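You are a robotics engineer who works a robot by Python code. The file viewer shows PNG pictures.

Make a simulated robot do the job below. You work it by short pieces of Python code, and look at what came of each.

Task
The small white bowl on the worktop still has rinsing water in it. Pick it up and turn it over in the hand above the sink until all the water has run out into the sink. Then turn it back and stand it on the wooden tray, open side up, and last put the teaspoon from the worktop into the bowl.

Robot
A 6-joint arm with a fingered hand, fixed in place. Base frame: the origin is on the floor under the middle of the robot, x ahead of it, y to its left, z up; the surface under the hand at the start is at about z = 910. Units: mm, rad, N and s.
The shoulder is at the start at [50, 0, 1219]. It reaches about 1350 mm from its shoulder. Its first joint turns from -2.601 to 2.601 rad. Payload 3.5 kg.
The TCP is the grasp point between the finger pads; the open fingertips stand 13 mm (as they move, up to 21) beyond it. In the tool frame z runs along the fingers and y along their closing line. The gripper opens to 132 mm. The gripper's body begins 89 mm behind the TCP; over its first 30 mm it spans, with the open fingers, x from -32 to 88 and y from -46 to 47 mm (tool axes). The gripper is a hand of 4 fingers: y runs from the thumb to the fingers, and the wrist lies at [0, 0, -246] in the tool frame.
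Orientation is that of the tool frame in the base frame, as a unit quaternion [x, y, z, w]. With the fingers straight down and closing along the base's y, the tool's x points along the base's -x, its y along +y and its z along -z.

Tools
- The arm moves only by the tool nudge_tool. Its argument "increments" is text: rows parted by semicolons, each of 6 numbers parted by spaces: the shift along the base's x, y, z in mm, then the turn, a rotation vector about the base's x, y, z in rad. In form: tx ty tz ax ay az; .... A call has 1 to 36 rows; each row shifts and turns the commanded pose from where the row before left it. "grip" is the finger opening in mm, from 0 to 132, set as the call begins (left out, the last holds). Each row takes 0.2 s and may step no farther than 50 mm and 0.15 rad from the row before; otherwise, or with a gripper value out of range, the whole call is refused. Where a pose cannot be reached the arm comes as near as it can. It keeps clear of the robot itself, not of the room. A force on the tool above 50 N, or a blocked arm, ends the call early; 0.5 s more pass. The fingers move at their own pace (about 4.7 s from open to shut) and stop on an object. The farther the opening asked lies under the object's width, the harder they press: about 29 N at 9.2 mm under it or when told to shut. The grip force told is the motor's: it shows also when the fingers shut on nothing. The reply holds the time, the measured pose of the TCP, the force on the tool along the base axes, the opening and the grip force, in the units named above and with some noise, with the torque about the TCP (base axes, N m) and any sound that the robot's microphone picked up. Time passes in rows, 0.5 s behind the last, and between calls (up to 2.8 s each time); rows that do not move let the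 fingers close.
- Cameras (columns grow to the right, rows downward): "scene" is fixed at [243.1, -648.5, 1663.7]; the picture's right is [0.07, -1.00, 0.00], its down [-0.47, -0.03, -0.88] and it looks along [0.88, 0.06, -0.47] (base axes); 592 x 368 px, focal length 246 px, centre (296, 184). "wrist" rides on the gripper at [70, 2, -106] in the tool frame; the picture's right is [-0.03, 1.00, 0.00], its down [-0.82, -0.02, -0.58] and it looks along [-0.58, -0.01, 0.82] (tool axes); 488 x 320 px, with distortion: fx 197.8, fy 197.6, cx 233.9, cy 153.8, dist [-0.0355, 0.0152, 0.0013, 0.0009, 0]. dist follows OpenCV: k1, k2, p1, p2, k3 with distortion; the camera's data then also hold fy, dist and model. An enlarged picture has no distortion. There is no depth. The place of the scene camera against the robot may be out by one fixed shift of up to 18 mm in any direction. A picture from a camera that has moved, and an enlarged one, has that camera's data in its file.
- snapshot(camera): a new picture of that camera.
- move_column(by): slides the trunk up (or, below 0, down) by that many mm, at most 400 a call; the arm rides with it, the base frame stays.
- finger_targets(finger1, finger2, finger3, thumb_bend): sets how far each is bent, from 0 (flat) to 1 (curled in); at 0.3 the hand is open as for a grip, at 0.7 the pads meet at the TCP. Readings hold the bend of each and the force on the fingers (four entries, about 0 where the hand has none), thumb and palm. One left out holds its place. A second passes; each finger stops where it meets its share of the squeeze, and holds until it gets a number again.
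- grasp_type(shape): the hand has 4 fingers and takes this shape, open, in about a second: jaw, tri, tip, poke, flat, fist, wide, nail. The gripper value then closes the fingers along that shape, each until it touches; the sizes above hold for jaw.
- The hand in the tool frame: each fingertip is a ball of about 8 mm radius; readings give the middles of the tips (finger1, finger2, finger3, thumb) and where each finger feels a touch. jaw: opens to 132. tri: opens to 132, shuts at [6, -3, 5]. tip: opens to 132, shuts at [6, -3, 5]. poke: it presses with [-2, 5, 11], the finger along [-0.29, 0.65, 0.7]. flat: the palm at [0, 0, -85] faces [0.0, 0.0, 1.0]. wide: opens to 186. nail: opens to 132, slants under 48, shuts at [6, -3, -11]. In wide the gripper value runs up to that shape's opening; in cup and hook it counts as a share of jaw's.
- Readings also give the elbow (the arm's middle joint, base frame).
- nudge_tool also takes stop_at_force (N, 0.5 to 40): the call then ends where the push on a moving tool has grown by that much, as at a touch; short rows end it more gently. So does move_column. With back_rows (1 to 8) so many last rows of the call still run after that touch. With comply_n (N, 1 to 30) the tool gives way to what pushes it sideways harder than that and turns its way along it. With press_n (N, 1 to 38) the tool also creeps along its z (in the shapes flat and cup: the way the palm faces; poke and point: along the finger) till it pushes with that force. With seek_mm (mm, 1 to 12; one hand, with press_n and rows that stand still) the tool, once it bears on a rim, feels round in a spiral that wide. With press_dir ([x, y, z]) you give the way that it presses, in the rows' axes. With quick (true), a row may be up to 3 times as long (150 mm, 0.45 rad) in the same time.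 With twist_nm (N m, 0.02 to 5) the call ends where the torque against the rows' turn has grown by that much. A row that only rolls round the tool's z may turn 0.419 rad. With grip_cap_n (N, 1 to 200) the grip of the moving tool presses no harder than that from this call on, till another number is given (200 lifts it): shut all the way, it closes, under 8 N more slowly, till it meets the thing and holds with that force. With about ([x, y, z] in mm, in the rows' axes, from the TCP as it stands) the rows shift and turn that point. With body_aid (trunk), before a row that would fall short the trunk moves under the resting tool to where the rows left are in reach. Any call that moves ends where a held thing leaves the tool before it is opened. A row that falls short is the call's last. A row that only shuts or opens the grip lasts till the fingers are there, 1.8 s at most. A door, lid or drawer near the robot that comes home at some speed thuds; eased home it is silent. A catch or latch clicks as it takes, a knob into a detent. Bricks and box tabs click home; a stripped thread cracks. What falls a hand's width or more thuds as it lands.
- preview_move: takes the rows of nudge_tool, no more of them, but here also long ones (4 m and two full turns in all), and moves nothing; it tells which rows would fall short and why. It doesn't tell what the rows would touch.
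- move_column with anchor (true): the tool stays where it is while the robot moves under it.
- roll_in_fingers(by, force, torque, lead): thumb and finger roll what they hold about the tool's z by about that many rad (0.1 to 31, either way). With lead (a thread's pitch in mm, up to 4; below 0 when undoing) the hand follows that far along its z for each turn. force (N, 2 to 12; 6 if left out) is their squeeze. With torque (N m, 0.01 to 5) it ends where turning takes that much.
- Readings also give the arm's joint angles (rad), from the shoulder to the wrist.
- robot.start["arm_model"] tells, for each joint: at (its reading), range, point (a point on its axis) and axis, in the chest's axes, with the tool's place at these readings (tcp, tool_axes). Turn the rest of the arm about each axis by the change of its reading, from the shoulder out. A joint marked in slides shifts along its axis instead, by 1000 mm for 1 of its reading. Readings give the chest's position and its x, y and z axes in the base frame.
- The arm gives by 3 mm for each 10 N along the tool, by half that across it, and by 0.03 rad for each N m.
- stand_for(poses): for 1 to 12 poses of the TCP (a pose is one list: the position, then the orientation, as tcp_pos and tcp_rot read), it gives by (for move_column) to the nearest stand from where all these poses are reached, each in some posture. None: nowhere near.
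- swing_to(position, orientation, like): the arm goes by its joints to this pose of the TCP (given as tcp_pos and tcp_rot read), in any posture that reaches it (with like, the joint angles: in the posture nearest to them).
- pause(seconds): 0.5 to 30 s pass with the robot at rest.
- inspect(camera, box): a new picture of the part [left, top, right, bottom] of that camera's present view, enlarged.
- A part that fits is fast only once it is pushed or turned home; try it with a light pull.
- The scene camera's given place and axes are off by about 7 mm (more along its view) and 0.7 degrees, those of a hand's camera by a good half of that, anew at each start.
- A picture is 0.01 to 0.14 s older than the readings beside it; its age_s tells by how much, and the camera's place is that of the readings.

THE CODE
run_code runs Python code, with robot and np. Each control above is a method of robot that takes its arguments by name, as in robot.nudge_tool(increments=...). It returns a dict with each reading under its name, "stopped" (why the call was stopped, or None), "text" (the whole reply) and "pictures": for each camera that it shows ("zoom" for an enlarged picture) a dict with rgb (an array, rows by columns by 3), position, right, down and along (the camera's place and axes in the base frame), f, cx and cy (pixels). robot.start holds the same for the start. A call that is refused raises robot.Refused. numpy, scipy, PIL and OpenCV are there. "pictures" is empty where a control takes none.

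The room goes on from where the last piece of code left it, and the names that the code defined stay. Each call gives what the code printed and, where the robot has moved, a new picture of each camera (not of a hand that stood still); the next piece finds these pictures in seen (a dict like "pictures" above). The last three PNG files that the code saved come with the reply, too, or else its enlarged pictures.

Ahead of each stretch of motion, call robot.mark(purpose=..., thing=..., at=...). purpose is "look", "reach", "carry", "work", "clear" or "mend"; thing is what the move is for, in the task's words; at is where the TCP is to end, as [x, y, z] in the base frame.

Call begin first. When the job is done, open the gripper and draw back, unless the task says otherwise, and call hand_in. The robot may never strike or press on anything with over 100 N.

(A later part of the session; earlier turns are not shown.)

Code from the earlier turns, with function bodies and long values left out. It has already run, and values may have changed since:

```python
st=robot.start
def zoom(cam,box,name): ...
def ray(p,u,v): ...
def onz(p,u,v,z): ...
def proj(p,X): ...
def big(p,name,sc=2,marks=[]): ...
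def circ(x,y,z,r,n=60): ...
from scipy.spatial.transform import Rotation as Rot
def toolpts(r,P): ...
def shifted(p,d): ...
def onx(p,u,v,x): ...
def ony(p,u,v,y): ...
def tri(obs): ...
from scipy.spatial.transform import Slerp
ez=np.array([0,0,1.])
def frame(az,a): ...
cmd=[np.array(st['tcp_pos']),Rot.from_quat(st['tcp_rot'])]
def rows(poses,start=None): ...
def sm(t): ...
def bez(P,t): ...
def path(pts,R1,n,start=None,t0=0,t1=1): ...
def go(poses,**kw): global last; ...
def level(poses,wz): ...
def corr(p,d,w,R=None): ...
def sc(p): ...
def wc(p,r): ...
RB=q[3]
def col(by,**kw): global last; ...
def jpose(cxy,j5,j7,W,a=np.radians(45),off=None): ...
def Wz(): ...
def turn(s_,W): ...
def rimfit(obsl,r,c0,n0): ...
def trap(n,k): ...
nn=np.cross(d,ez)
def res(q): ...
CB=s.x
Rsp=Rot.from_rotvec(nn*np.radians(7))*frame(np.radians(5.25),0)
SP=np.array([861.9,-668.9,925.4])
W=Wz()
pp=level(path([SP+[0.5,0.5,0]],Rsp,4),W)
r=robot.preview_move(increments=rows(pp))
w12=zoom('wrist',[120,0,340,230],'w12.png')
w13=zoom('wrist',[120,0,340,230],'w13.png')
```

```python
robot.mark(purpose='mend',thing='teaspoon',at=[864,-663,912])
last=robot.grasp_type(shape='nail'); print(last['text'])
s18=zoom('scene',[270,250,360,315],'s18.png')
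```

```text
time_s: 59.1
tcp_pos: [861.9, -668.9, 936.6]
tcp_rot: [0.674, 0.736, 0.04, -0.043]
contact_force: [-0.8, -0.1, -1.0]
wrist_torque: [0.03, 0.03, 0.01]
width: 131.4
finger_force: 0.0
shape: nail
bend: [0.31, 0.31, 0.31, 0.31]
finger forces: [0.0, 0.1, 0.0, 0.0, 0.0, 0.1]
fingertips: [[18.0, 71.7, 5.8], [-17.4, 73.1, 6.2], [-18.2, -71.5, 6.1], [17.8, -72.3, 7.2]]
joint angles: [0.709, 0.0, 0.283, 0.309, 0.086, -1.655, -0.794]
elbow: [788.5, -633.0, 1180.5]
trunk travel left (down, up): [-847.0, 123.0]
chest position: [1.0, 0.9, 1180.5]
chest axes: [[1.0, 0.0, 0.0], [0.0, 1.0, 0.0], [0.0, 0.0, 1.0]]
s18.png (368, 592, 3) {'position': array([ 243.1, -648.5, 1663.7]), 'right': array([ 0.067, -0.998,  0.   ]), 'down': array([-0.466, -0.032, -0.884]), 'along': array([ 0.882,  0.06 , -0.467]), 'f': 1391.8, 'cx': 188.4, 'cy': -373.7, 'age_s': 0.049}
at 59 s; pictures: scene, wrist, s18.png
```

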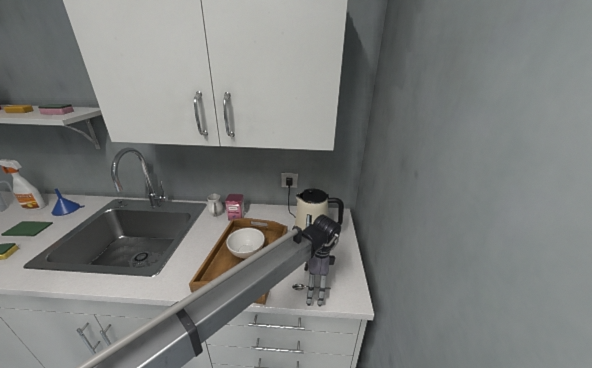

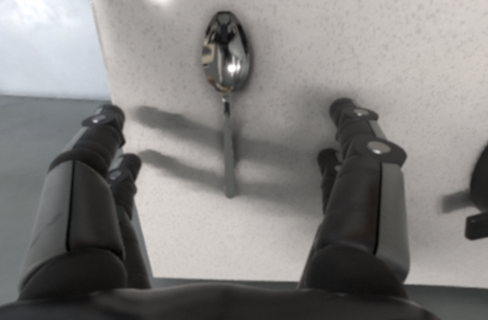

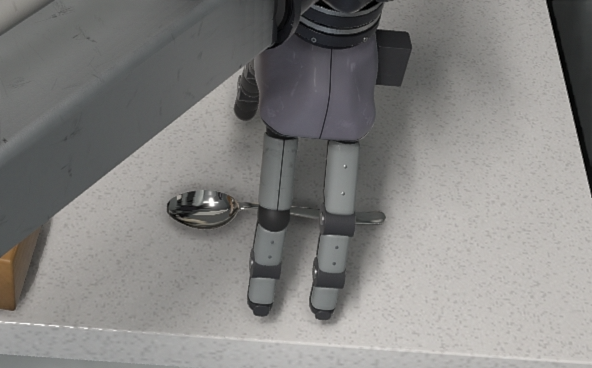

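```python
cmd[:]=[np.array(last['tcp_pos']),Rot.from_quat(last['tcp_rot'])]
Rv=frame(np.radians(5.25),0); W=Wz()
tg=np.array([861.0,-659,0])-Rv.apply([6,-3,0])
pp=level([(cmd[0]+k*(tg-cmd[0]),Slerp([0,1],Rot.concatenate([cmd[1],Rv]))(k)) for k in sm((np.arange(1,21)-4)/16)],W)
go(pp,grip=18)
r14=last; w14=zoom('wrist',[120,0,340,230],'w14.png'); s19=zoom('scene',[280,260,346,304],'s19.png'); T14=toolpts(r14,r14['fingertips']); print(T14); big(wc(w14,r14),'a.png',3,[T14])
```

```text
time_s: 65.3
tcp_pos: [864.0, -663.9, 934.6]
tcp_rot: [0.674, 0.739, 0.001, -0.001]
contact_force: [-1.1, 0.1, 0.2]
wrist_torque: [-0.04, -0.01, 0.01]
width: 17.7
finger_force: 0.0
shape: nail
bend: [0.7, 0.7, 0.7, 0.55]
finger forces: [0.0, 0.0, 0.0, 0.1, 0.0, 0.1]
fingertips: [[18.5, 17.4, -11.2], [-18.1, 17.1, -10.7], [-17.1, -16.0, -11.5], [17.7, -17.4, -10.8]]
joint angles: [0.686, 0.0, 0.272, 0.298, 0.002, -1.573, -0.778]
elbow: [789.6, -602.1, 1182.3]
joints allow a turn about the tool's z of: [3.665, -2.094]
trunk travel left (down, up): [-847.0, 123.0]
chest position: [1.0, 0.9, 1180.5]
chest axes: [[1.0, 0.0, 0.0], [0.0, 1.0, 0.0], [0.0, 0.0, 1.0]]
stopped None cmd [ 864.536 -664.7    934.9  ] [ 0.674  0.739 -0.    -0.   ]
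w14.png (321, 488, 3) {'position': array([ 858.7, -595.1, 1042.7]), 'right': array([ 0.998,  0.067, -0.   ]), 'down': array([ 0.055, -0.816,  0.575]), 'along': array([ 0.038, -0.574, -0.818]), 'f': 270.1, 'cx': 249.8, 'cy': 215.5, 'age_s': 0.022}
s19.png (368, 592, 3) {'position': array([ 243.1, -648.5, 1663.7]), 'right': array([ 0.067, -0.998,  0.   ]), 'down': array([-0.466, -0.032, -0.884]), 'along': array([ 0.882,  0.06 , -0.467]), 'f': 2056.1, 'cx': 153.8, 'cy': -635.6, 'age_s': 0.044}
[[ 879.63  -643.912  945.854]
 [ 882.691 -680.384  945.251]
 [ 849.639 -682.429  946.05 ]
 [ 845.05  -647.903  945.448]]
at 65 s; pictures: scene, wrist, w14.png, s19.png, a.png
```

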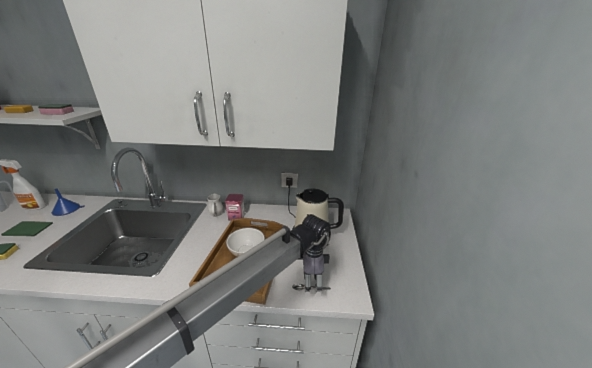

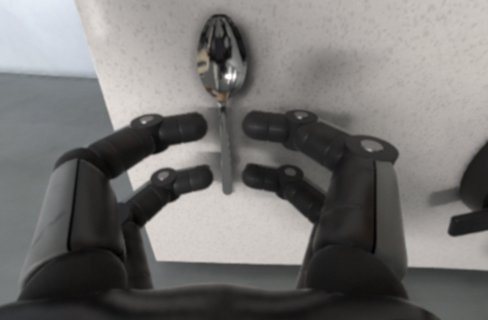

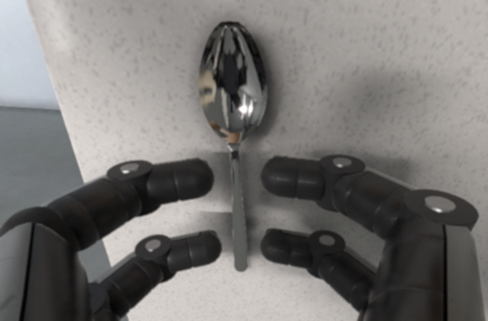

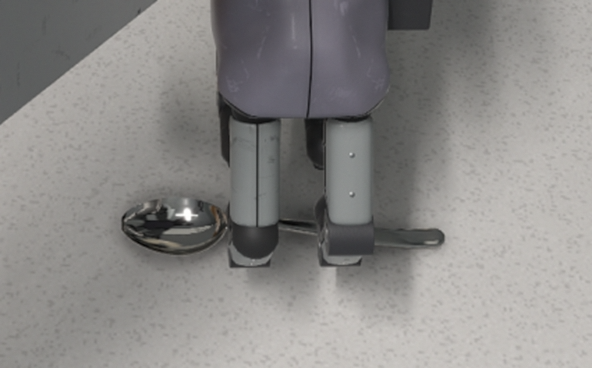

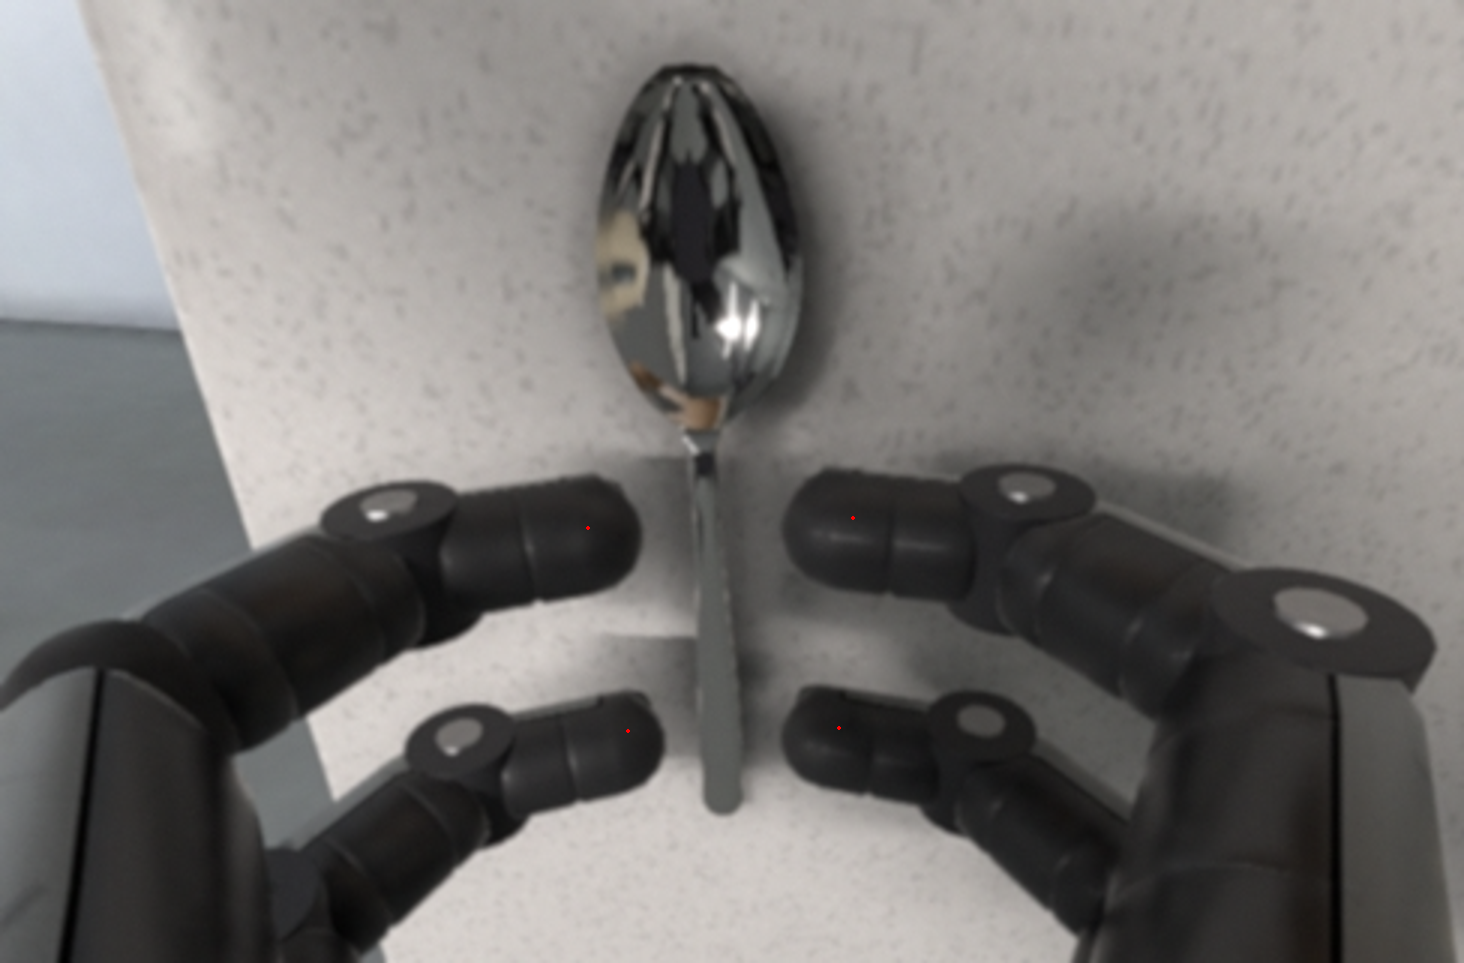

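```python
W14=wc(w14,r14); Xt2=onz(W14,690/3,65/3,921.5); Xe2=onz(W14,723/3,812/3,913.2); print(Xt2,Xe2)
tg=Xt2+(Xe2-Xt2)*(-683-Xt2[1])/(Xe2[1]-Xt2[1]); print(tg)
robot.mark(purpose='mend',thing='teaspoon',at=[round(tg[0],1),-683,909])
go(level(path([tg],Rv,3),Wz()))
col(-29,stop_at_force=3)
r15=last; w15=zoom('wrist',[120,0,340,230],'w15.png'); s20=zoom('scene',[280,260,346,304],'s20.png'); T15=toolpts(r15,r15['fingertips']); print(T15); big(wc(w15,r15),'a.png',2,[T15])
```

```text
[ 855.889 -597.094  921.5  ] [ 866.309 -733.965  913.2  ]
[ 862.429 -683.     916.291]
time_s: 66.3
tcp_pos: [861.0, -683.7, 934.6]
tcp_rot: [0.674, 0.739, 0.001, -0.001]
contact_force: [0.2, -0.7, 0.3]
wrist_torque: [0.02, 0.03, 0.01]
width: 17.7
finger_force: 0.0
shape: nail
bend: [0.7, 0.7, 0.7, 0.55]
finger forces: [0.0, 0.1, 0.1, 0.1, 0.0, 0.0]
fingertips: [[18.5, 17.4, -11.2], [-18.1, 17.1, -10.7], [-17.1, -16.0, -11.5], [17.7, -17.4, -10.8]]
joint angles: [0.7, 0.0, 0.278, 0.304, 0.002, -1.574, -0.792]
elbow: [787.0, -619.0, 1180.5]
joints allow a turn about the tool's z of: [3.665, -2.094]
trunk travel left (down, up): [-847.0, 123.0]
chest position: [1.0, 0.9, 1180.5]
chest axes: [[1.0, 0.0, 0.0], [0.0, 1.0, 0.0], [0.0, 0.0, 1.0]]
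stopped None cmd [ 862.429 -683.     934.9  ] [ 0.674  0.739 -0.     0.   ]
time_s: 68.9
tcp_pos: [861.0, -682.2, 907.8]
tcp_rot: [0.674, 0.739, 0.001, -0.001]
contact_force: [-0.4, -0.8, 3.7]
wrist_torque: [0.0, 0.03, 0.0]
width: 18.0
finger_force: 0.1
shape: nail
bend: [0.7, 0.71, 0.7, 0.55]
finger forces: [0.4, 0.9, 0.7, 0.1, 1.1, 0.1]
fingertips: [[18.5, 17.4, -11.2], [-18.1, 17.1, -10.7], [-17.1, -16.0, -11.5], [17.7, -17.4, -10.8]]
touch: [[18.0, 17.1, -2.3], [-18.0, 17.1, -3.2], [-17.7, -17.3, -3.1], [18.1, -17.3, -4.1]]
joint angles: [0.7, 0.0, 0.278, 0.304, 0.002, -1.573, -0.792]
elbow: [785.6, -618.4, 1154.2]
trunk travel left (down, up): [-818.0, 152.0]
chest position: [-0.6, -0.3, 1153.4]
chest axes: [[1.0, 0.0, 0.0003], [0.0, 1.0, -0.0002], [-0.0003, 0.0002, 1.0]]
stopped: the force on the tool changed by as much as was asked; the commanded pose is now the measured one
stopped the force on the tool changed by as much as was asked; the commanded pose is now the measured one cmd [ 862.429 -683.     908.1  ]
w15.png (321, 488, 3) {'position': array([ 854.7, -613. , 1014.8]), 'right': array([ 0.998,  0.066, -0.001]), 'down': array([ 0.054, -0.817,  0.574]), 'along': array([ 0.037, -0.573, -0.819]), 'f': 270.1, 'cx': 249.8, 'cy': 215.5, 'age_s': 0.036}
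s20.png (368, 592, 3) {'position': array([ 243.1, -648.5, 1663.7]), 'right': array([ 0.067, -0.998,  0.   ]), 'down': array([-0.466, -0.032, -0.884]), 'along': array([ 0.882,  0.06 , -0.467]), 'f': 2056.1, 'cx': 153.8, 'cy': -635.6, 'age_s': 0.025}
[[ 876.63  -662.212  919.054]
 [ 879.691 -698.684  918.451]
 [ 846.639 -700.729  919.25 ]
 [ 842.05  -666.203  918.648]]
at 69 s; pictures: scene, wrist, w15.png, s20.png, a.png
```

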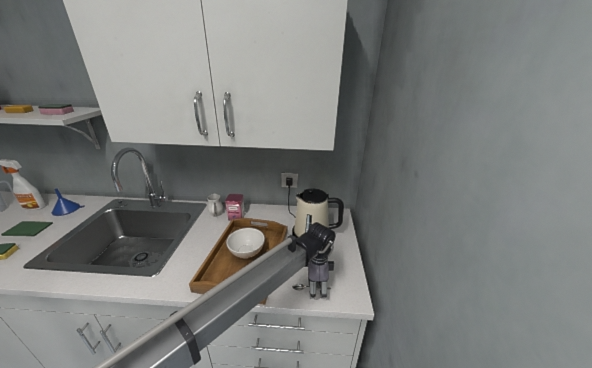

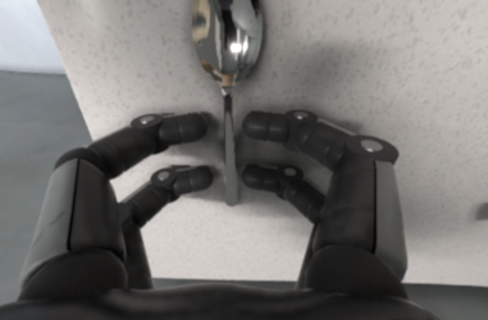

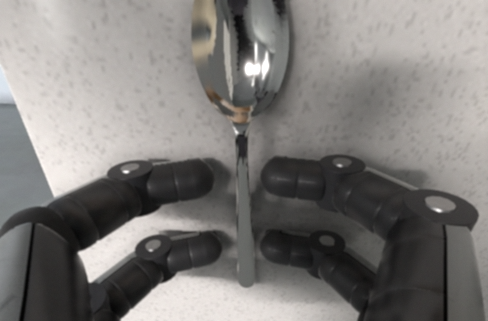

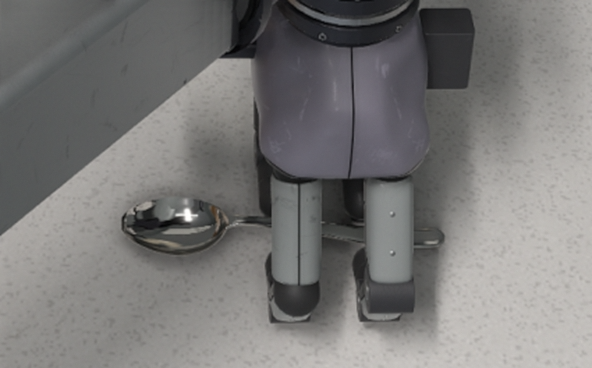

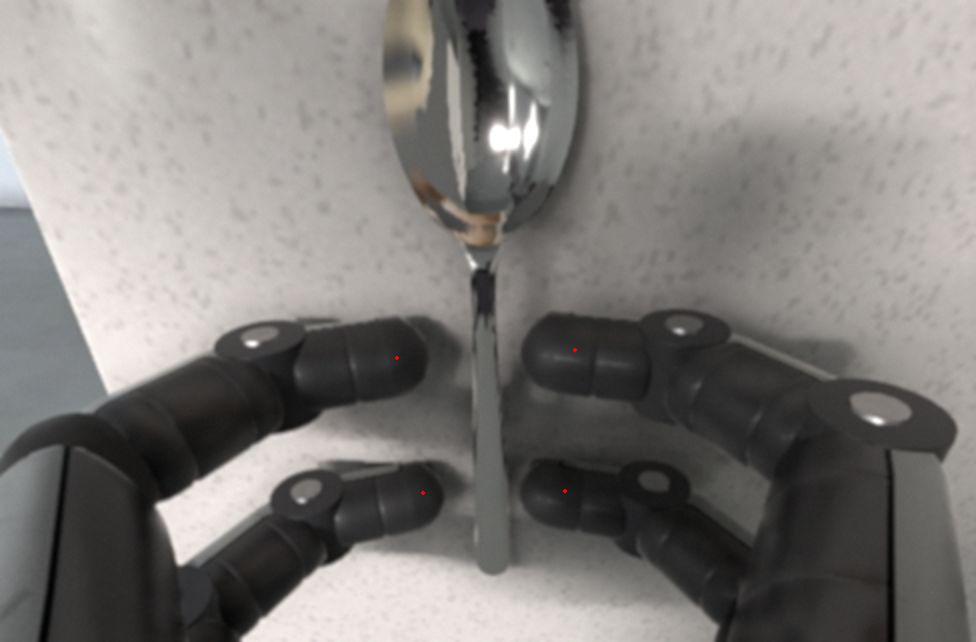

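```python
cmd[:]=[np.array(last['tcp_pos']),Rot.from_quat(last['tcp_rot'])]
go([tuple(cmd)]*8,grip=0,grip_cap_n=5)
r16=last; w16=zoom('wrist',[120,0,340,230],'w16.png'); s21=zoom('scene',[280,260,346,304],'s21.png'); big(w16,'a.png',2)
```

```text
time_s: 71.5
tcp_pos: [860.8, -682.2, 907.6]
tcp_rot: [0.673, 0.739, 0.0, 0.001]
contact_force: [-0.2, -0.2, 2.1]
mean force: [-0.05, -0.26, 2.19]
wrist_torque: [-0.11, -0.02, 0.01]
width: 4.4
finger_force: 5.2
shape: nail
bend: [0.75, 0.74, 0.74, 0.59]
finger forces: [2.5, 4.1, 4.5, 0.1, 2.4, 0.1]
fingertips: [[17.9, 7.9, -12.4], [-18.0, 10.6, -11.7], [-17.8, -9.0, -12.2], [18.8, -10.1, -10.7]]
touch: [[18.9, 1.2, -14.0], [-18.4, 4.2, -8.6], [-18.1, -4.5, -7.4], [18.4, -4.7, -12.3]]
joint angles: [0.7, 0.0, 0.278, 0.304, 0.0, -1.573, -0.792]
elbow: [787.9, -617.9, 1155.3]
joints allow a turn about the tool's z of: [3.665, -2.094]
trunk travel left (down, up): [-818.0, 152.0]
chest position: [-0.5, -0.4, 1153.4]
chest axes: [[1.0, 0.0, 0.0002], [0.0, 1.0, -0.0001], [-0.0002, 0.0001, 1.0]]
stopped None cmd [ 861.  -682.2  907.8] [ 0.674  0.739  0.001 -0.001]
w16.png (321, 488, 3) {'position': array([ 854.5, -612.8, 1014.5]), 'right': array([ 0.998,  0.065, -0.001]), 'down': array([ 0.054, -0.816,  0.576]), 'along': array([ 0.037, -0.575, -0.818]), 'f': 270.1, 'cx': 249.8, 'cy': 215.5, 'age_s': 0.027}
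s21.png (368, 592, 3) {'position': array([ 243.1, -648.5, 1663.7]), 'right': array([ 0.067, -0.998,  0.   ]), 'down': array([-0.466, -0.032, -0.884]), 'along': array([ 0.882,  0.06 , -0.467]), 'f': 2056.1, 'cx': 153.8, 'cy': -635.6, 'age_s': 0.05}
at 72 s; pictures: scene, wrist, w16.png, s21.png, a.png
```

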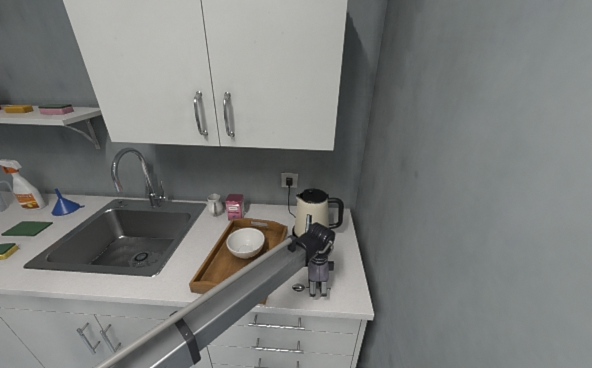

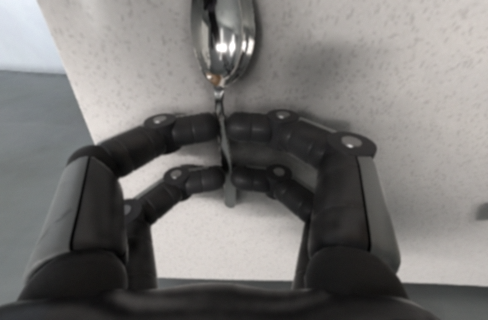

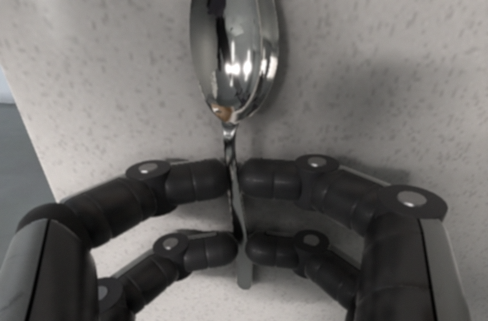

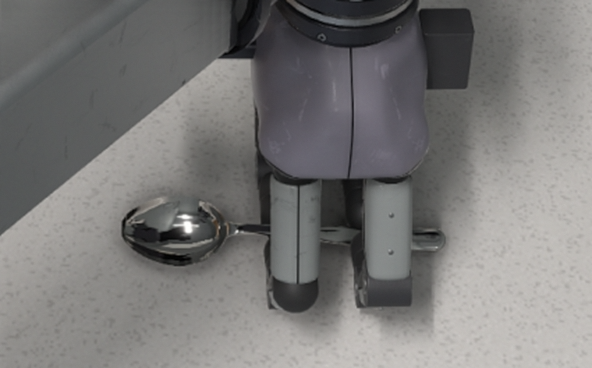

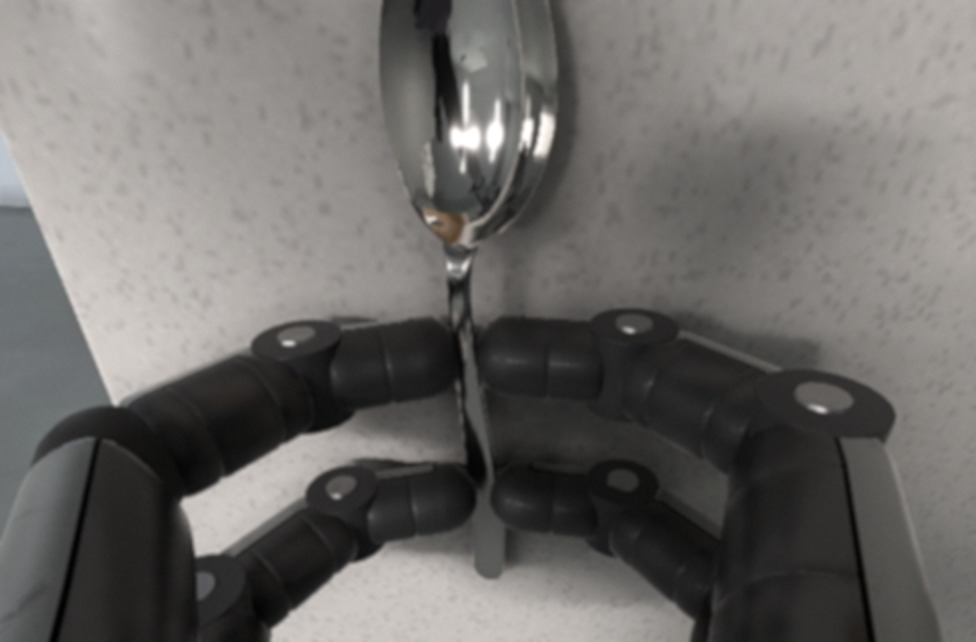

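```python
robot.mark(purpose='carry',thing='teaspoon',at=[1010,-440,972])
col(12)
ff=last['finger forces']
if not last['stopped'] and min(ff[0],ff[1],ff[2],ff[4])>1.2 and last['width']>3:
    col(93)
r17=last; w17=zoom('wrist',[120,0,340,230],'w17.png')
uv=proj(sc(st['pictures']['scene']),last['tcp_pos'])[0]
s22=zoom('scene',[int(uv[0])-38,int(uv[1])-28,int(uv[0])+28,int(uv[1])+16],'s22.png'); big(w17,'a.png',2); big(s22,'b.png',2)
```

```text
time_s: 72.4
tcp_pos: [861.4, -682.3, 918.6]
tcp_rot: [0.674, 0.738, 0.001, -0.002]
contact_force: [0.7, 0.0, 0.6]
wrist_torque: [-0.02, -0.03, -0.02]
width: 1.8
finger_force: 5.2
shape: nail
bend: [0.75, 0.75, 0.75, 0.88]
finger forces: [1.7, 2.1, 2.1, 0.0, 1.5, 0.0]
fingertips: [[17.5, 5.9, -12.1], [-17.7, 7.7, -12.3], [-17.6, -7.6, -11.6], [18.1, -7.6, -12.0]]
touch: [[17.2, 0.6, -15.1], [-19.0, 1.7, -8.4], [-15.2, -1.3, -6.2], [17.0, -3.1, -15.4]]
joint angles: [0.7, 0.0, 0.278, 0.304, 0.002, -1.573, -0.792]
elbow: [782.9, -616.2, 1167.3]
trunk travel left (down, up): [-830.0, 140.0]
chest position: [0.3, 1.0, 1167.0]
chest axes: [[1.0, 0.0, 0.0], [0.0, 1.0, 0.0], [0.0, 0.0, 1.0]]
stopped None cmd [ 861.  -682.2  919.8]
w17.png (321, 488, 3) {'position': array([ 855.9, -612.2, 1026.3]), 'right': array([ 0.998,  0.067, -0.001]), 'down': array([ 0.055, -0.816,  0.576]), 'along': array([ 0.038, -0.574, -0.818]), 'f': 270.1, 'cx': 249.8, 'cy': 215.5, 'age_s': 0.024}
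s22.png (368, 592, 3) {'position': array([ 243.1, -648.5, 1663.7]), 'right': array([ 0.067, -0.998,  0.   ]), 'down': array([-0.466, -0.032, -0.884]), 'along': array([ 0.882,  0.06 , -0.467]), 'f': 2056.1, 'cx': 170.5, 'cy': -627.3, 'age_s': 0.047}
at 72 s; pictures: scene, wrist, s22.png, a.png, b.png
```

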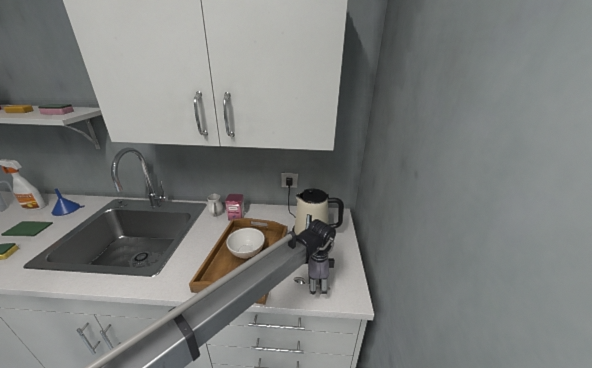

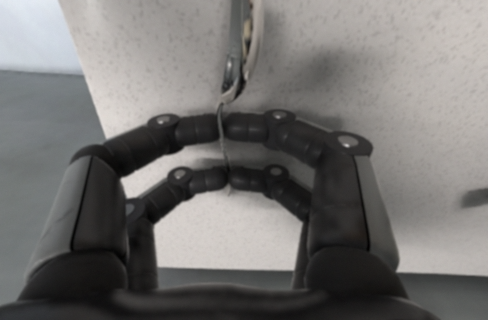

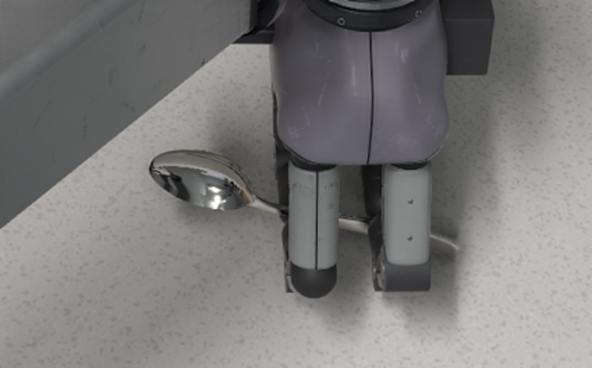

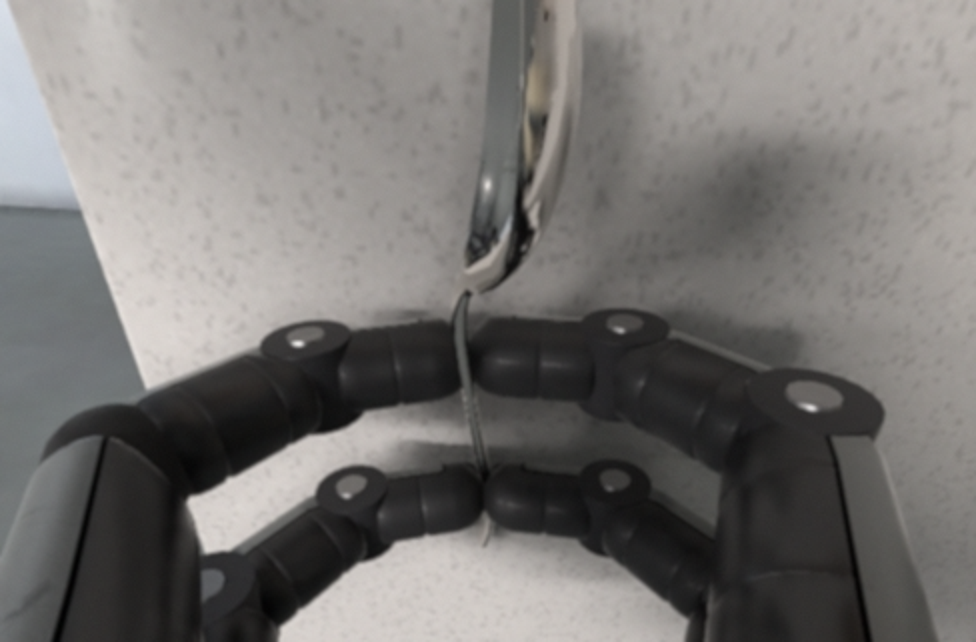

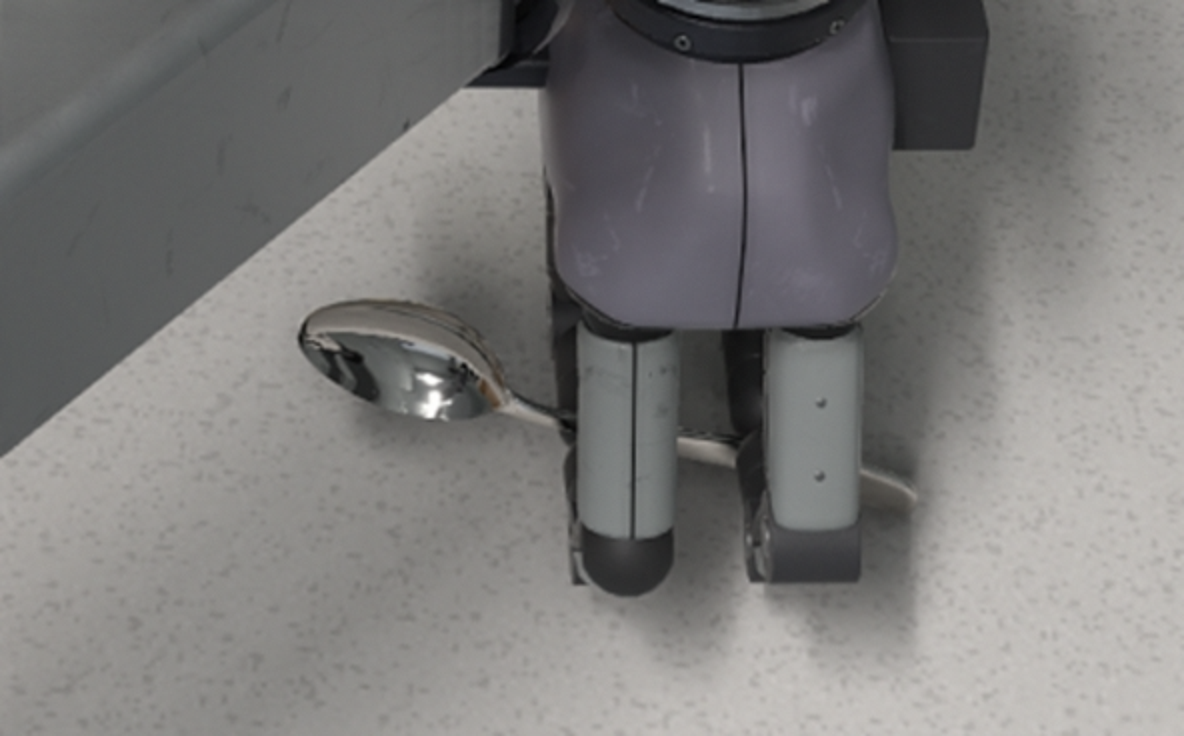

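```python
last=robot.pause(seconds=0.5); print(last['text'])
r18=last; w18=zoom('wrist',[120,0,340,230],'w18.png')
s23=zoom('scene',[int(uv[0])-38,int(uv[1])-28,int(uv[0])+28,int(uv[1])+16],'s23.png'); w19=zoom('wrist',[180,85,280,205],'w19.png'); big(w18,'a.png',2); big(s23,'b.png',2); big(w19,'c.png',2)
```

```text
time_s: 72.9
tcp_pos: [861.3, -682.4, 918.6]
tcp_rot: [0.674, 0.738, 0.001, -0.002]
contact_force: [0.2, -0.6, 0.8]
mean force: [0.34, -0.23, 0.26]
wrist_torque: [-0.03, 0.0, 0.0]
width: 1.4
finger_force: 5.0
shape: nail
bend: [0.76, 0.75, 0.75, 0.88]
finger forces: [2.1, 2.7, 3.0, 0.1, 1.6, 0.0]
fingertips: [[17.5, 5.9, -12.1], [-17.7, 7.7, -12.3], [-17.6, -7.6, -11.6], [18.1, -7.6, -12.0]]
touch: [[17.3, -0.3, -14.2], [-20.5, 1.9, -8.0], [-14.6, -0.8, -6.4], [17.1, -1.7, -14.6]]
joint angles: [0.7, 0.0, 0.278, 0.304, 0.002, -1.573, -0.792]
elbow: [782.9, -616.2, 1167.3]
trunk travel left (down, up): [-830.0, 140.0]
chest position: [0.3, 1.0, 1167.0]
chest axes: [[1.0, 0.0, 0.0], [0.0, 1.0, 0.0], [0.0, 0.0, 1.0]]
w18.png (321, 488, 3) {'position': array([ 855.8, -612.2, 1026.4]), 'right': array([ 0.998,  0.067, -0.001]), 'down': array([ 0.055, -0.816,  0.576]), 'along': array([ 0.038, -0.575, -0.817]), 'f': 270.1, 'cx': 249.8, 'cy': 215.5, 'age_s': 0.033}
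s23.png (368, 592, 3) {'position': array([ 243.1, -648.5, 1663.7]), 'right': array([ 0.067, -0.998,  0.   ]), 'down': array([-0.466, -0.032, -0.884]), 'along': array([ 0.882,  0.06 , -0.467]), 'f': 2056.1, 'cx': 170.5, 'cy': -627.3, 'age_s': 0.055}
w19.png (321, 488, 3) {'position': array([ 855.8, -612.2, 1026.4]), 'right': array([ 0.998,  0.067, -0.001]), 'down': array([ 0.055, -0.816,  0.576]), 'along': array([ 0.038, -0.575, -0.817]), 'f': 525.2, 'cx': 254.6, 'cy': 184.3, 'age_s': 0.033}
at 73 s; pictures: scene, wrist, a.png, b.png, c.png
```

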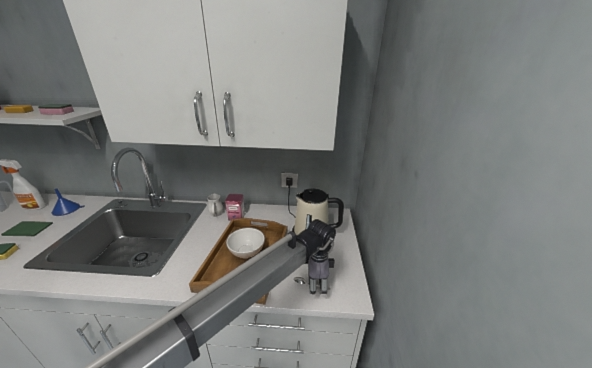

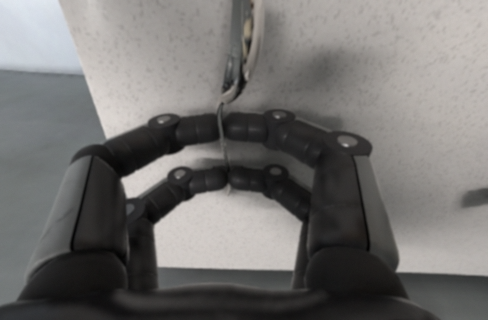

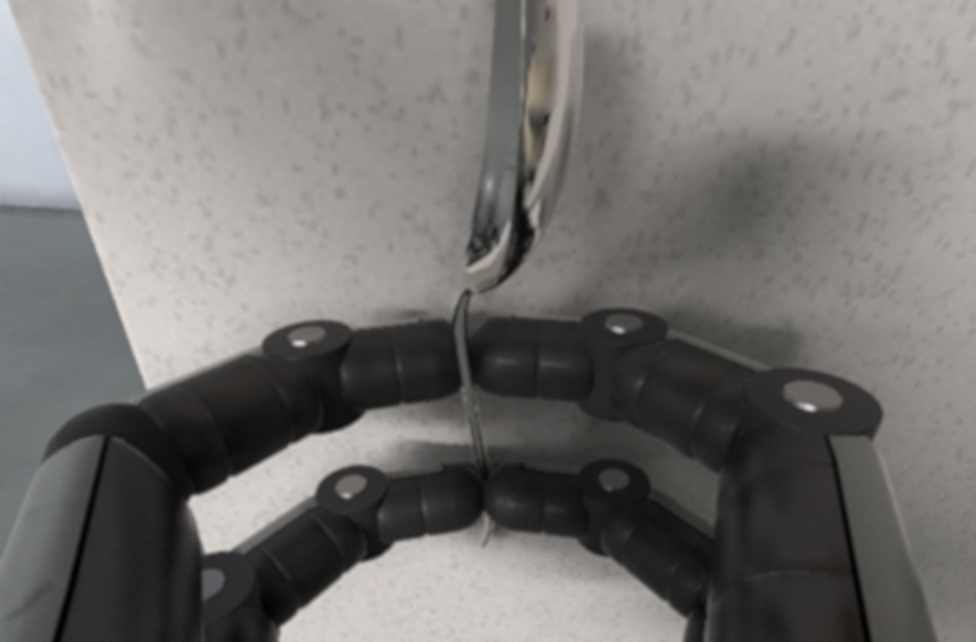

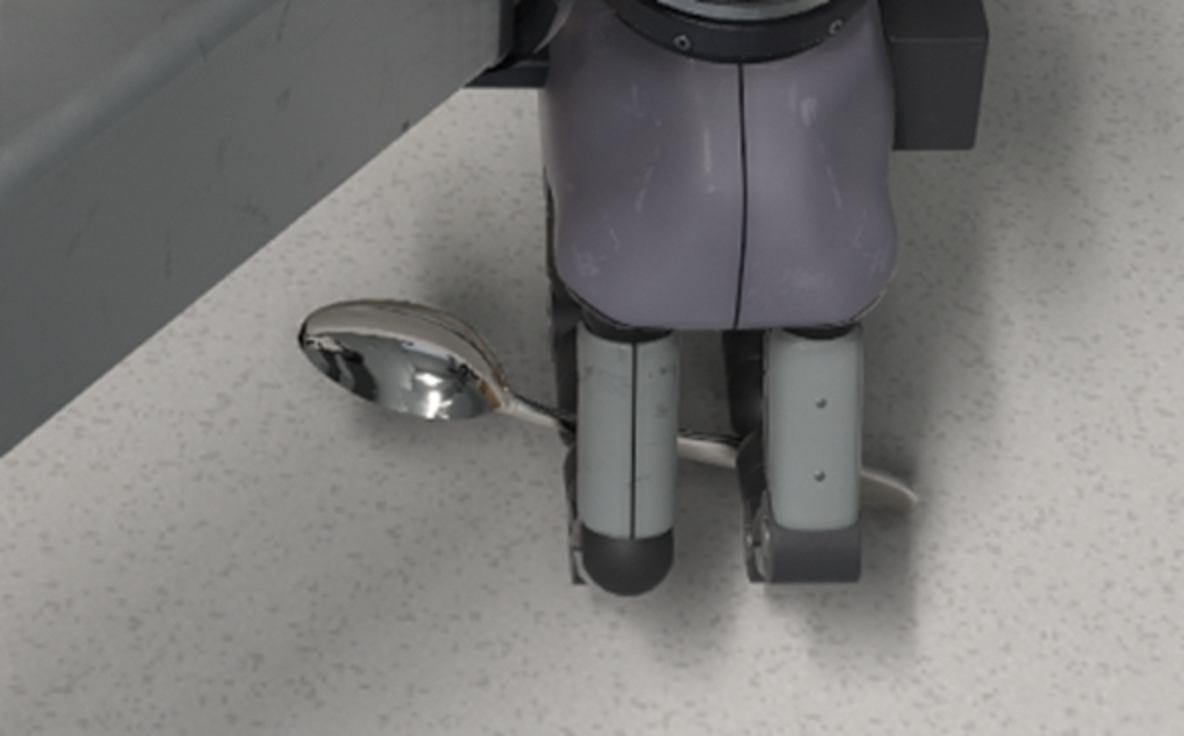

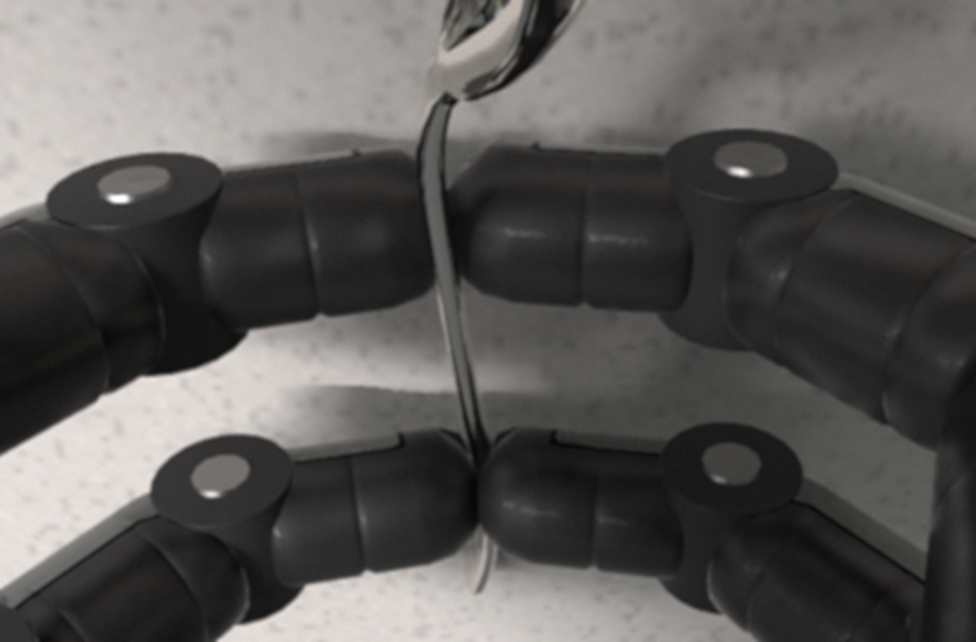

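```python
W18=wc(w18,r18); S23=sc(s23); R18=Rot.from_quat(r18['tcp_rot']); p18=np.array(r18['tcp_pos'])
def tl(X): return R18.inv().apply(X-p18)
Xe,e=tri([(W18,485/2,545/2),(S23,917/2,497/2)]); eT=tl(Xe); print(eT,e)
Xn,e=tri([(W18,466/2,288/2),(S23,505/2,402/2)]); nkT=tl(Xn); print(nkT,e)
o,dd=ray(S23,298/2,335/2); o=tl(o); dd=R18.inv().apply(dd)
for y in (2,5,8): X=o+dd*(y-o[1])/dd[1]; print(y,X,np.linalg.norm(X-eT),proj(W18,p18+R18.apply(X))*2)
tT=o+dd*(6-o[1])/dd[1]
ax=(tT-eT)/np.linalg.norm(tT-eT); print('pitch',np.degrees(np.arcsin(-ax[2])))
wd=np.cross(ax,[0,1,0]); wd/=np.linalg.norm(wd)
tt=np.linspace(0,2*np.pi,30)
head=tT-24*ax+np.outer(24*np.cos(tt),ax)+np.outer(14.5*np.sin(tt),wd)
hd=np.vstack([nkT+np.outer(np.linspace(0,1,40),eT-nkT)+sg*np.outer(np.linspace(2.3,4.8,40),wd) for sg in(-1,1)])
prof_in=np.array([(0,932),(33,932),(43,938),(51,944),(56.5,950),(61,956),(64.3,962),(66.8,968),(68.5,974),(70.5,988),(74.5,988),(72.6,974),(68.7,962),(61.6,950)])
PR=np.vstack([a+np.outer(np.linspace(0,1,15),b-a) for a,b in zip(prof_in,prof_in[1:])])
from matplotlib.path import Path as MP
```

```text
[-48.902  -2.835   2.533] [1.3, 1.3]
[ 38.782  -1.542 -25.581] [1.4, 1.4]
2 [ 83.31    2.    -41.082] 139.3040589710461 [[ 462.522 -185.004]]
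5 [ 83.233   5.    -37.629] 138.32550380102649 [[ 498.664 -170.927]]
8 [ 83.156   8.    -34.175] 137.49229593696015 [[ 530.728 -158.439]]
pitch 16.416862667998423
Traceback (most recent call last):
  File "code37", line 15, in <module>
    from matplotlib.path import Path as MP
ModuleNotFoundError: No module named 'matplotlib'
at 73 s; pictures: none, as the robot has not moved
```

```python
from scipy.spatial import cKDTree
KD=cKDTree(PR)
def bd(X):
    r=np.hypot(X[:,0]-CB[0],X[:,1]-CB[1]); d=KD.query(np.c_[r,X[:,2]])[0]
    inside=(r<74.5)&(X[:,2]<np.interp(r,prof_in[:11,0],prof_in[:11,1]))
    return np.where(inside,-d,d)
def fing(o):
    out=[]
    for x in(-18,18):
        for sg in(-1,1):
            J=np.array([[x,sg*(7+o),-12],[x,sg*(31+o),-15],[x,sg*(52+o*.7),-42],[x,sg*30,-90]])
            out+=[a+np.outer(np.linspace(0,1,8),b-a) for a,b in zip(J,J[1:])]
    return np.vstack(out)
def box(a,b,n=7): return np.stack(np.meshgrid(*[np.linspace(x,y,n) for x,y in zip(a,b)]),-1).reshape(-1,3)
body=np.vstack([box([35,-20,-125],[88,24,-89]),box([-35,-47,-138],[35,47,-85])])
FG=np.vstack([fing(0),fing(9)])
def rpose(yaw,th,lean):
    return Rot.from_rotvec(ez*np.radians(yaw))*Rot.from_rotvec([-np.radians(th-16),0,0])*Rot.from_rotvec([0,np.radians(lean),0])*Rot.from_rotvec([-np.radians(16),0,0])*frame(0,0)
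cands={}
for lean in (0,20,30):
  for th in (32,36,40,44):
    R=rpose(20,th,lean); a=R.apply(ax); h=a*[1,1,0]; h/=np.linalg.norm(h); sd=np.cross(h,ez); best=None
    for rr in range(20,56,3):
      for lat in (-6,-3,0,3):
        for z in range(955,1000):
            p=np.r_[CB[:2],z]-rr*h+lat*sd-R.apply([0,0,-12])
            ch=bd(p+R.apply(head)).min()
            if ch<1: continue
            cl=bd(p+R.apply(hd)).min()
            if cl<2: continue
            cf=bd(p+R.apply(FG)).min()-9.5; cb=bd(p+R.apply(body)).min()
            if cf>5 and cb>8:
                if best is None or ch+0.5*cl<best[0]: best=(ch+0.5*cl,rr,lat,z,ch,cl,cf,cb,p)
                break
    if best:
        p=best[-1]; w=p-246.3*R.apply(ez); cands[lean,th]=(p,R)
        print(lean,th,'tilt',np.degrees(np.arcsin(-a[2])).round(),np.round(best[1:-1],1),'end r',np.hypot(*((p+R.apply(eT))[:2]-CB[:2])).round(),'wrist',w.round(),np.hypot(w[0]-50,w[1]).round(),'concave up',R.apply([0,-1,0])[2].round(2))
```

```text
0 32 tilt 16.0 [ 23.    3.  983.    1.7   3.3   5.4  21.1] end r 72.0 wrist [ 979. -300. 1182.] 976.0 concave up 0.0
0 36 tilt 20.0 [ 23.    3.  985.    1.1   8.4   5.2  17.3] end r 71.0 wrist [ 974. -287. 1175.] 968.0 concave up -0.0
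0 40 tilt 23.0 [ 23.    3.  988.    1.5  14.4   5.7  14.9] end r 70.0 wrist [ 970. -275. 1167.] 960.0 concave up -0.0
0 44 tilt 27.0 [ 23.    3.  990.    1.3  19.3   5.4  10.7] end r 68.0 wrist [ 965. -264. 1159.] 953.0 concave up -0.0
20 32 tilt 17.0 [ 23.   -6.  991.    5.   12.2   5.1  20.9] end r 72.0 wrist [1044. -280. 1177.] 1032.0 concave up 0.33
20 36 tilt 21.0 [ 26.   -6.  990.    5.8  13.4   5.   13.3] end r 74.0 wrist [1040. -271. 1167.] 1027.0 concave up 0.32
20 40 tilt 25.0 [ 23.   -6.  993.    4.   20.1   5.   12.1] end r 70.0 wrist [1035. -256. 1160.] 1018.0 concave up 0.31
20 44 tilt 29.0 [ 23.   -6.  995.    4.   24.8   5.1   9.2] end r 68.0 wrist [1031. -246. 1152.] 1012.0 concave up 0.3
at 73 s; pictures: none, as the robot has not moved
```

```python
Rr=rpose(20,34,7); a=Rr.apply(ax); h=a*[1,1,0]; h/=np.linalg.norm(h); sd=np.cross(h,ez)
Pr=np.r_[CB[:2],985]-25*h-1*sd-Rr.apply([0,0,-12])
def clr(p,R): return np.round([bd(p+R.apply(head)).min(),bd(p+R.apply(hd)).min(),bd(p+R.apply(FG)).min()-9.5,bd(p+R.apply(body)).min()],1)
print(Pr,clr(Pr,Rr),(Pr-246.3*Rr.apply(ez)))
robot.mark(purpose='carry',thing='teaspoon',at=Pr.round(1).tolist())
col(82)
ff=last['finger forces']
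if not last['stopped'] and min(ff[0],ff[1],ff[2],ff[4])>0.8:
    cmd[:]=[np.array(last['tcp_pos']),Rot.from_quat(last['tcp_rot'])]
    sl=Slerp([0,1],Rot.concatenate([cmd[1],Rr]))
    pp=level([(cmd[0]+k*(Pr-cmd[0]),sl(min(k,1))) for k in trap(18,6)],Wz())
    m=np.array([clr(*x) for x in pp]).min(0); print(m)
    r=robot.preview_move(increments=rows(pp)); print(r['text'])
    if 'every row is in reach' in r and m.min()>10: go(pp)
r19=last; w20=zoom('wrist',[0,0,488,320],'w20.png'); s24=zoom('scene',[205,200,295,270],'s24.png'); big(wc(w20,r19),'a.png',2,[circ(*CB,RB),toolpts(r19,[eT,nkT,tT])]); big(sc(s24),'b.png',2,[circ(*CB,RB),toolpts(r19,[eT,nkT,tT])])
```

```text
[1018.787 -426.455  975.133] [ 3.4  6.7  3.7 18. ] [ 998.981 -287.676 1177.647]
time_s: 74.4
tcp_pos: [861.0, -681.6, 1000.9]
tcp_rot: [0.674, 0.738, 0.001, -0.002]
contact_force: [-0.2, -0.2, 0.0]
wrist_torque: [-0.02, 0.0, 0.01]
width: 0.9
finger_force: 5.1
shape: nail
bend: [0.76, 0.75, 0.75, 0.88]
finger forces: [0.7, 2.2, 2.4, 0.0, 0.4, 0.0]
fingertips: [[18.1, 4.5, -12.1], [-17.7, 7.7, -12.3], [-17.6, -7.6, -11.6], [18.0, -7.2, -11.4]]
touch: [[16.5, -0.7, -16.5], [-19.6, 1.6, -7.1], [-14.3, -1.3, -7.4], [16.5, -2.2, -16.5]]
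joint angles: [0.7, 0.0, 0.278, 0.304, 0.002, -1.573, -0.792]
elbow: [784.1, -620.5, 1247.5]
trunk travel left (down, up): [-912.0, 58.0]
chest position: [0.3, 0.6, 1248.5]
chest axes: [[1.0, 0.0, -0.0001], [0.0, 1.0, 0.0001], [0.0001, -0.0001, 1.0]]
stopped None cmd [ 861.  -682.2 1001.8]
w20.png (321, 488, 3) {'position': array([ 856.1, -613.1, 1108.9]), 'right': array([0.998, 0.066, 0.   ]), 'down': array([ 0.053, -0.816,  0.576]), 'along': array([ 0.038, -0.575, -0.817]), 'f': 194.3, 'cx': 235.0, 'cy': 154.6, 'age_s': 0.037}
s24.png (368, 592, 3) {'position': array([ 243.1, -648.5, 1663.7]), 'right': array([ 0.067, -0.998,  0.   ]), 'down': array([-0.466, -0.032, -0.884]), 'along': array([ 0.882,  0.06 , -0.467]), 'f': 1292.4, 'cx': 537.8, 'cy': -84.1, 'age_s': 0.027}
at 74 s; pictures: scene, wrist, s24.png, a.png, b.png
```

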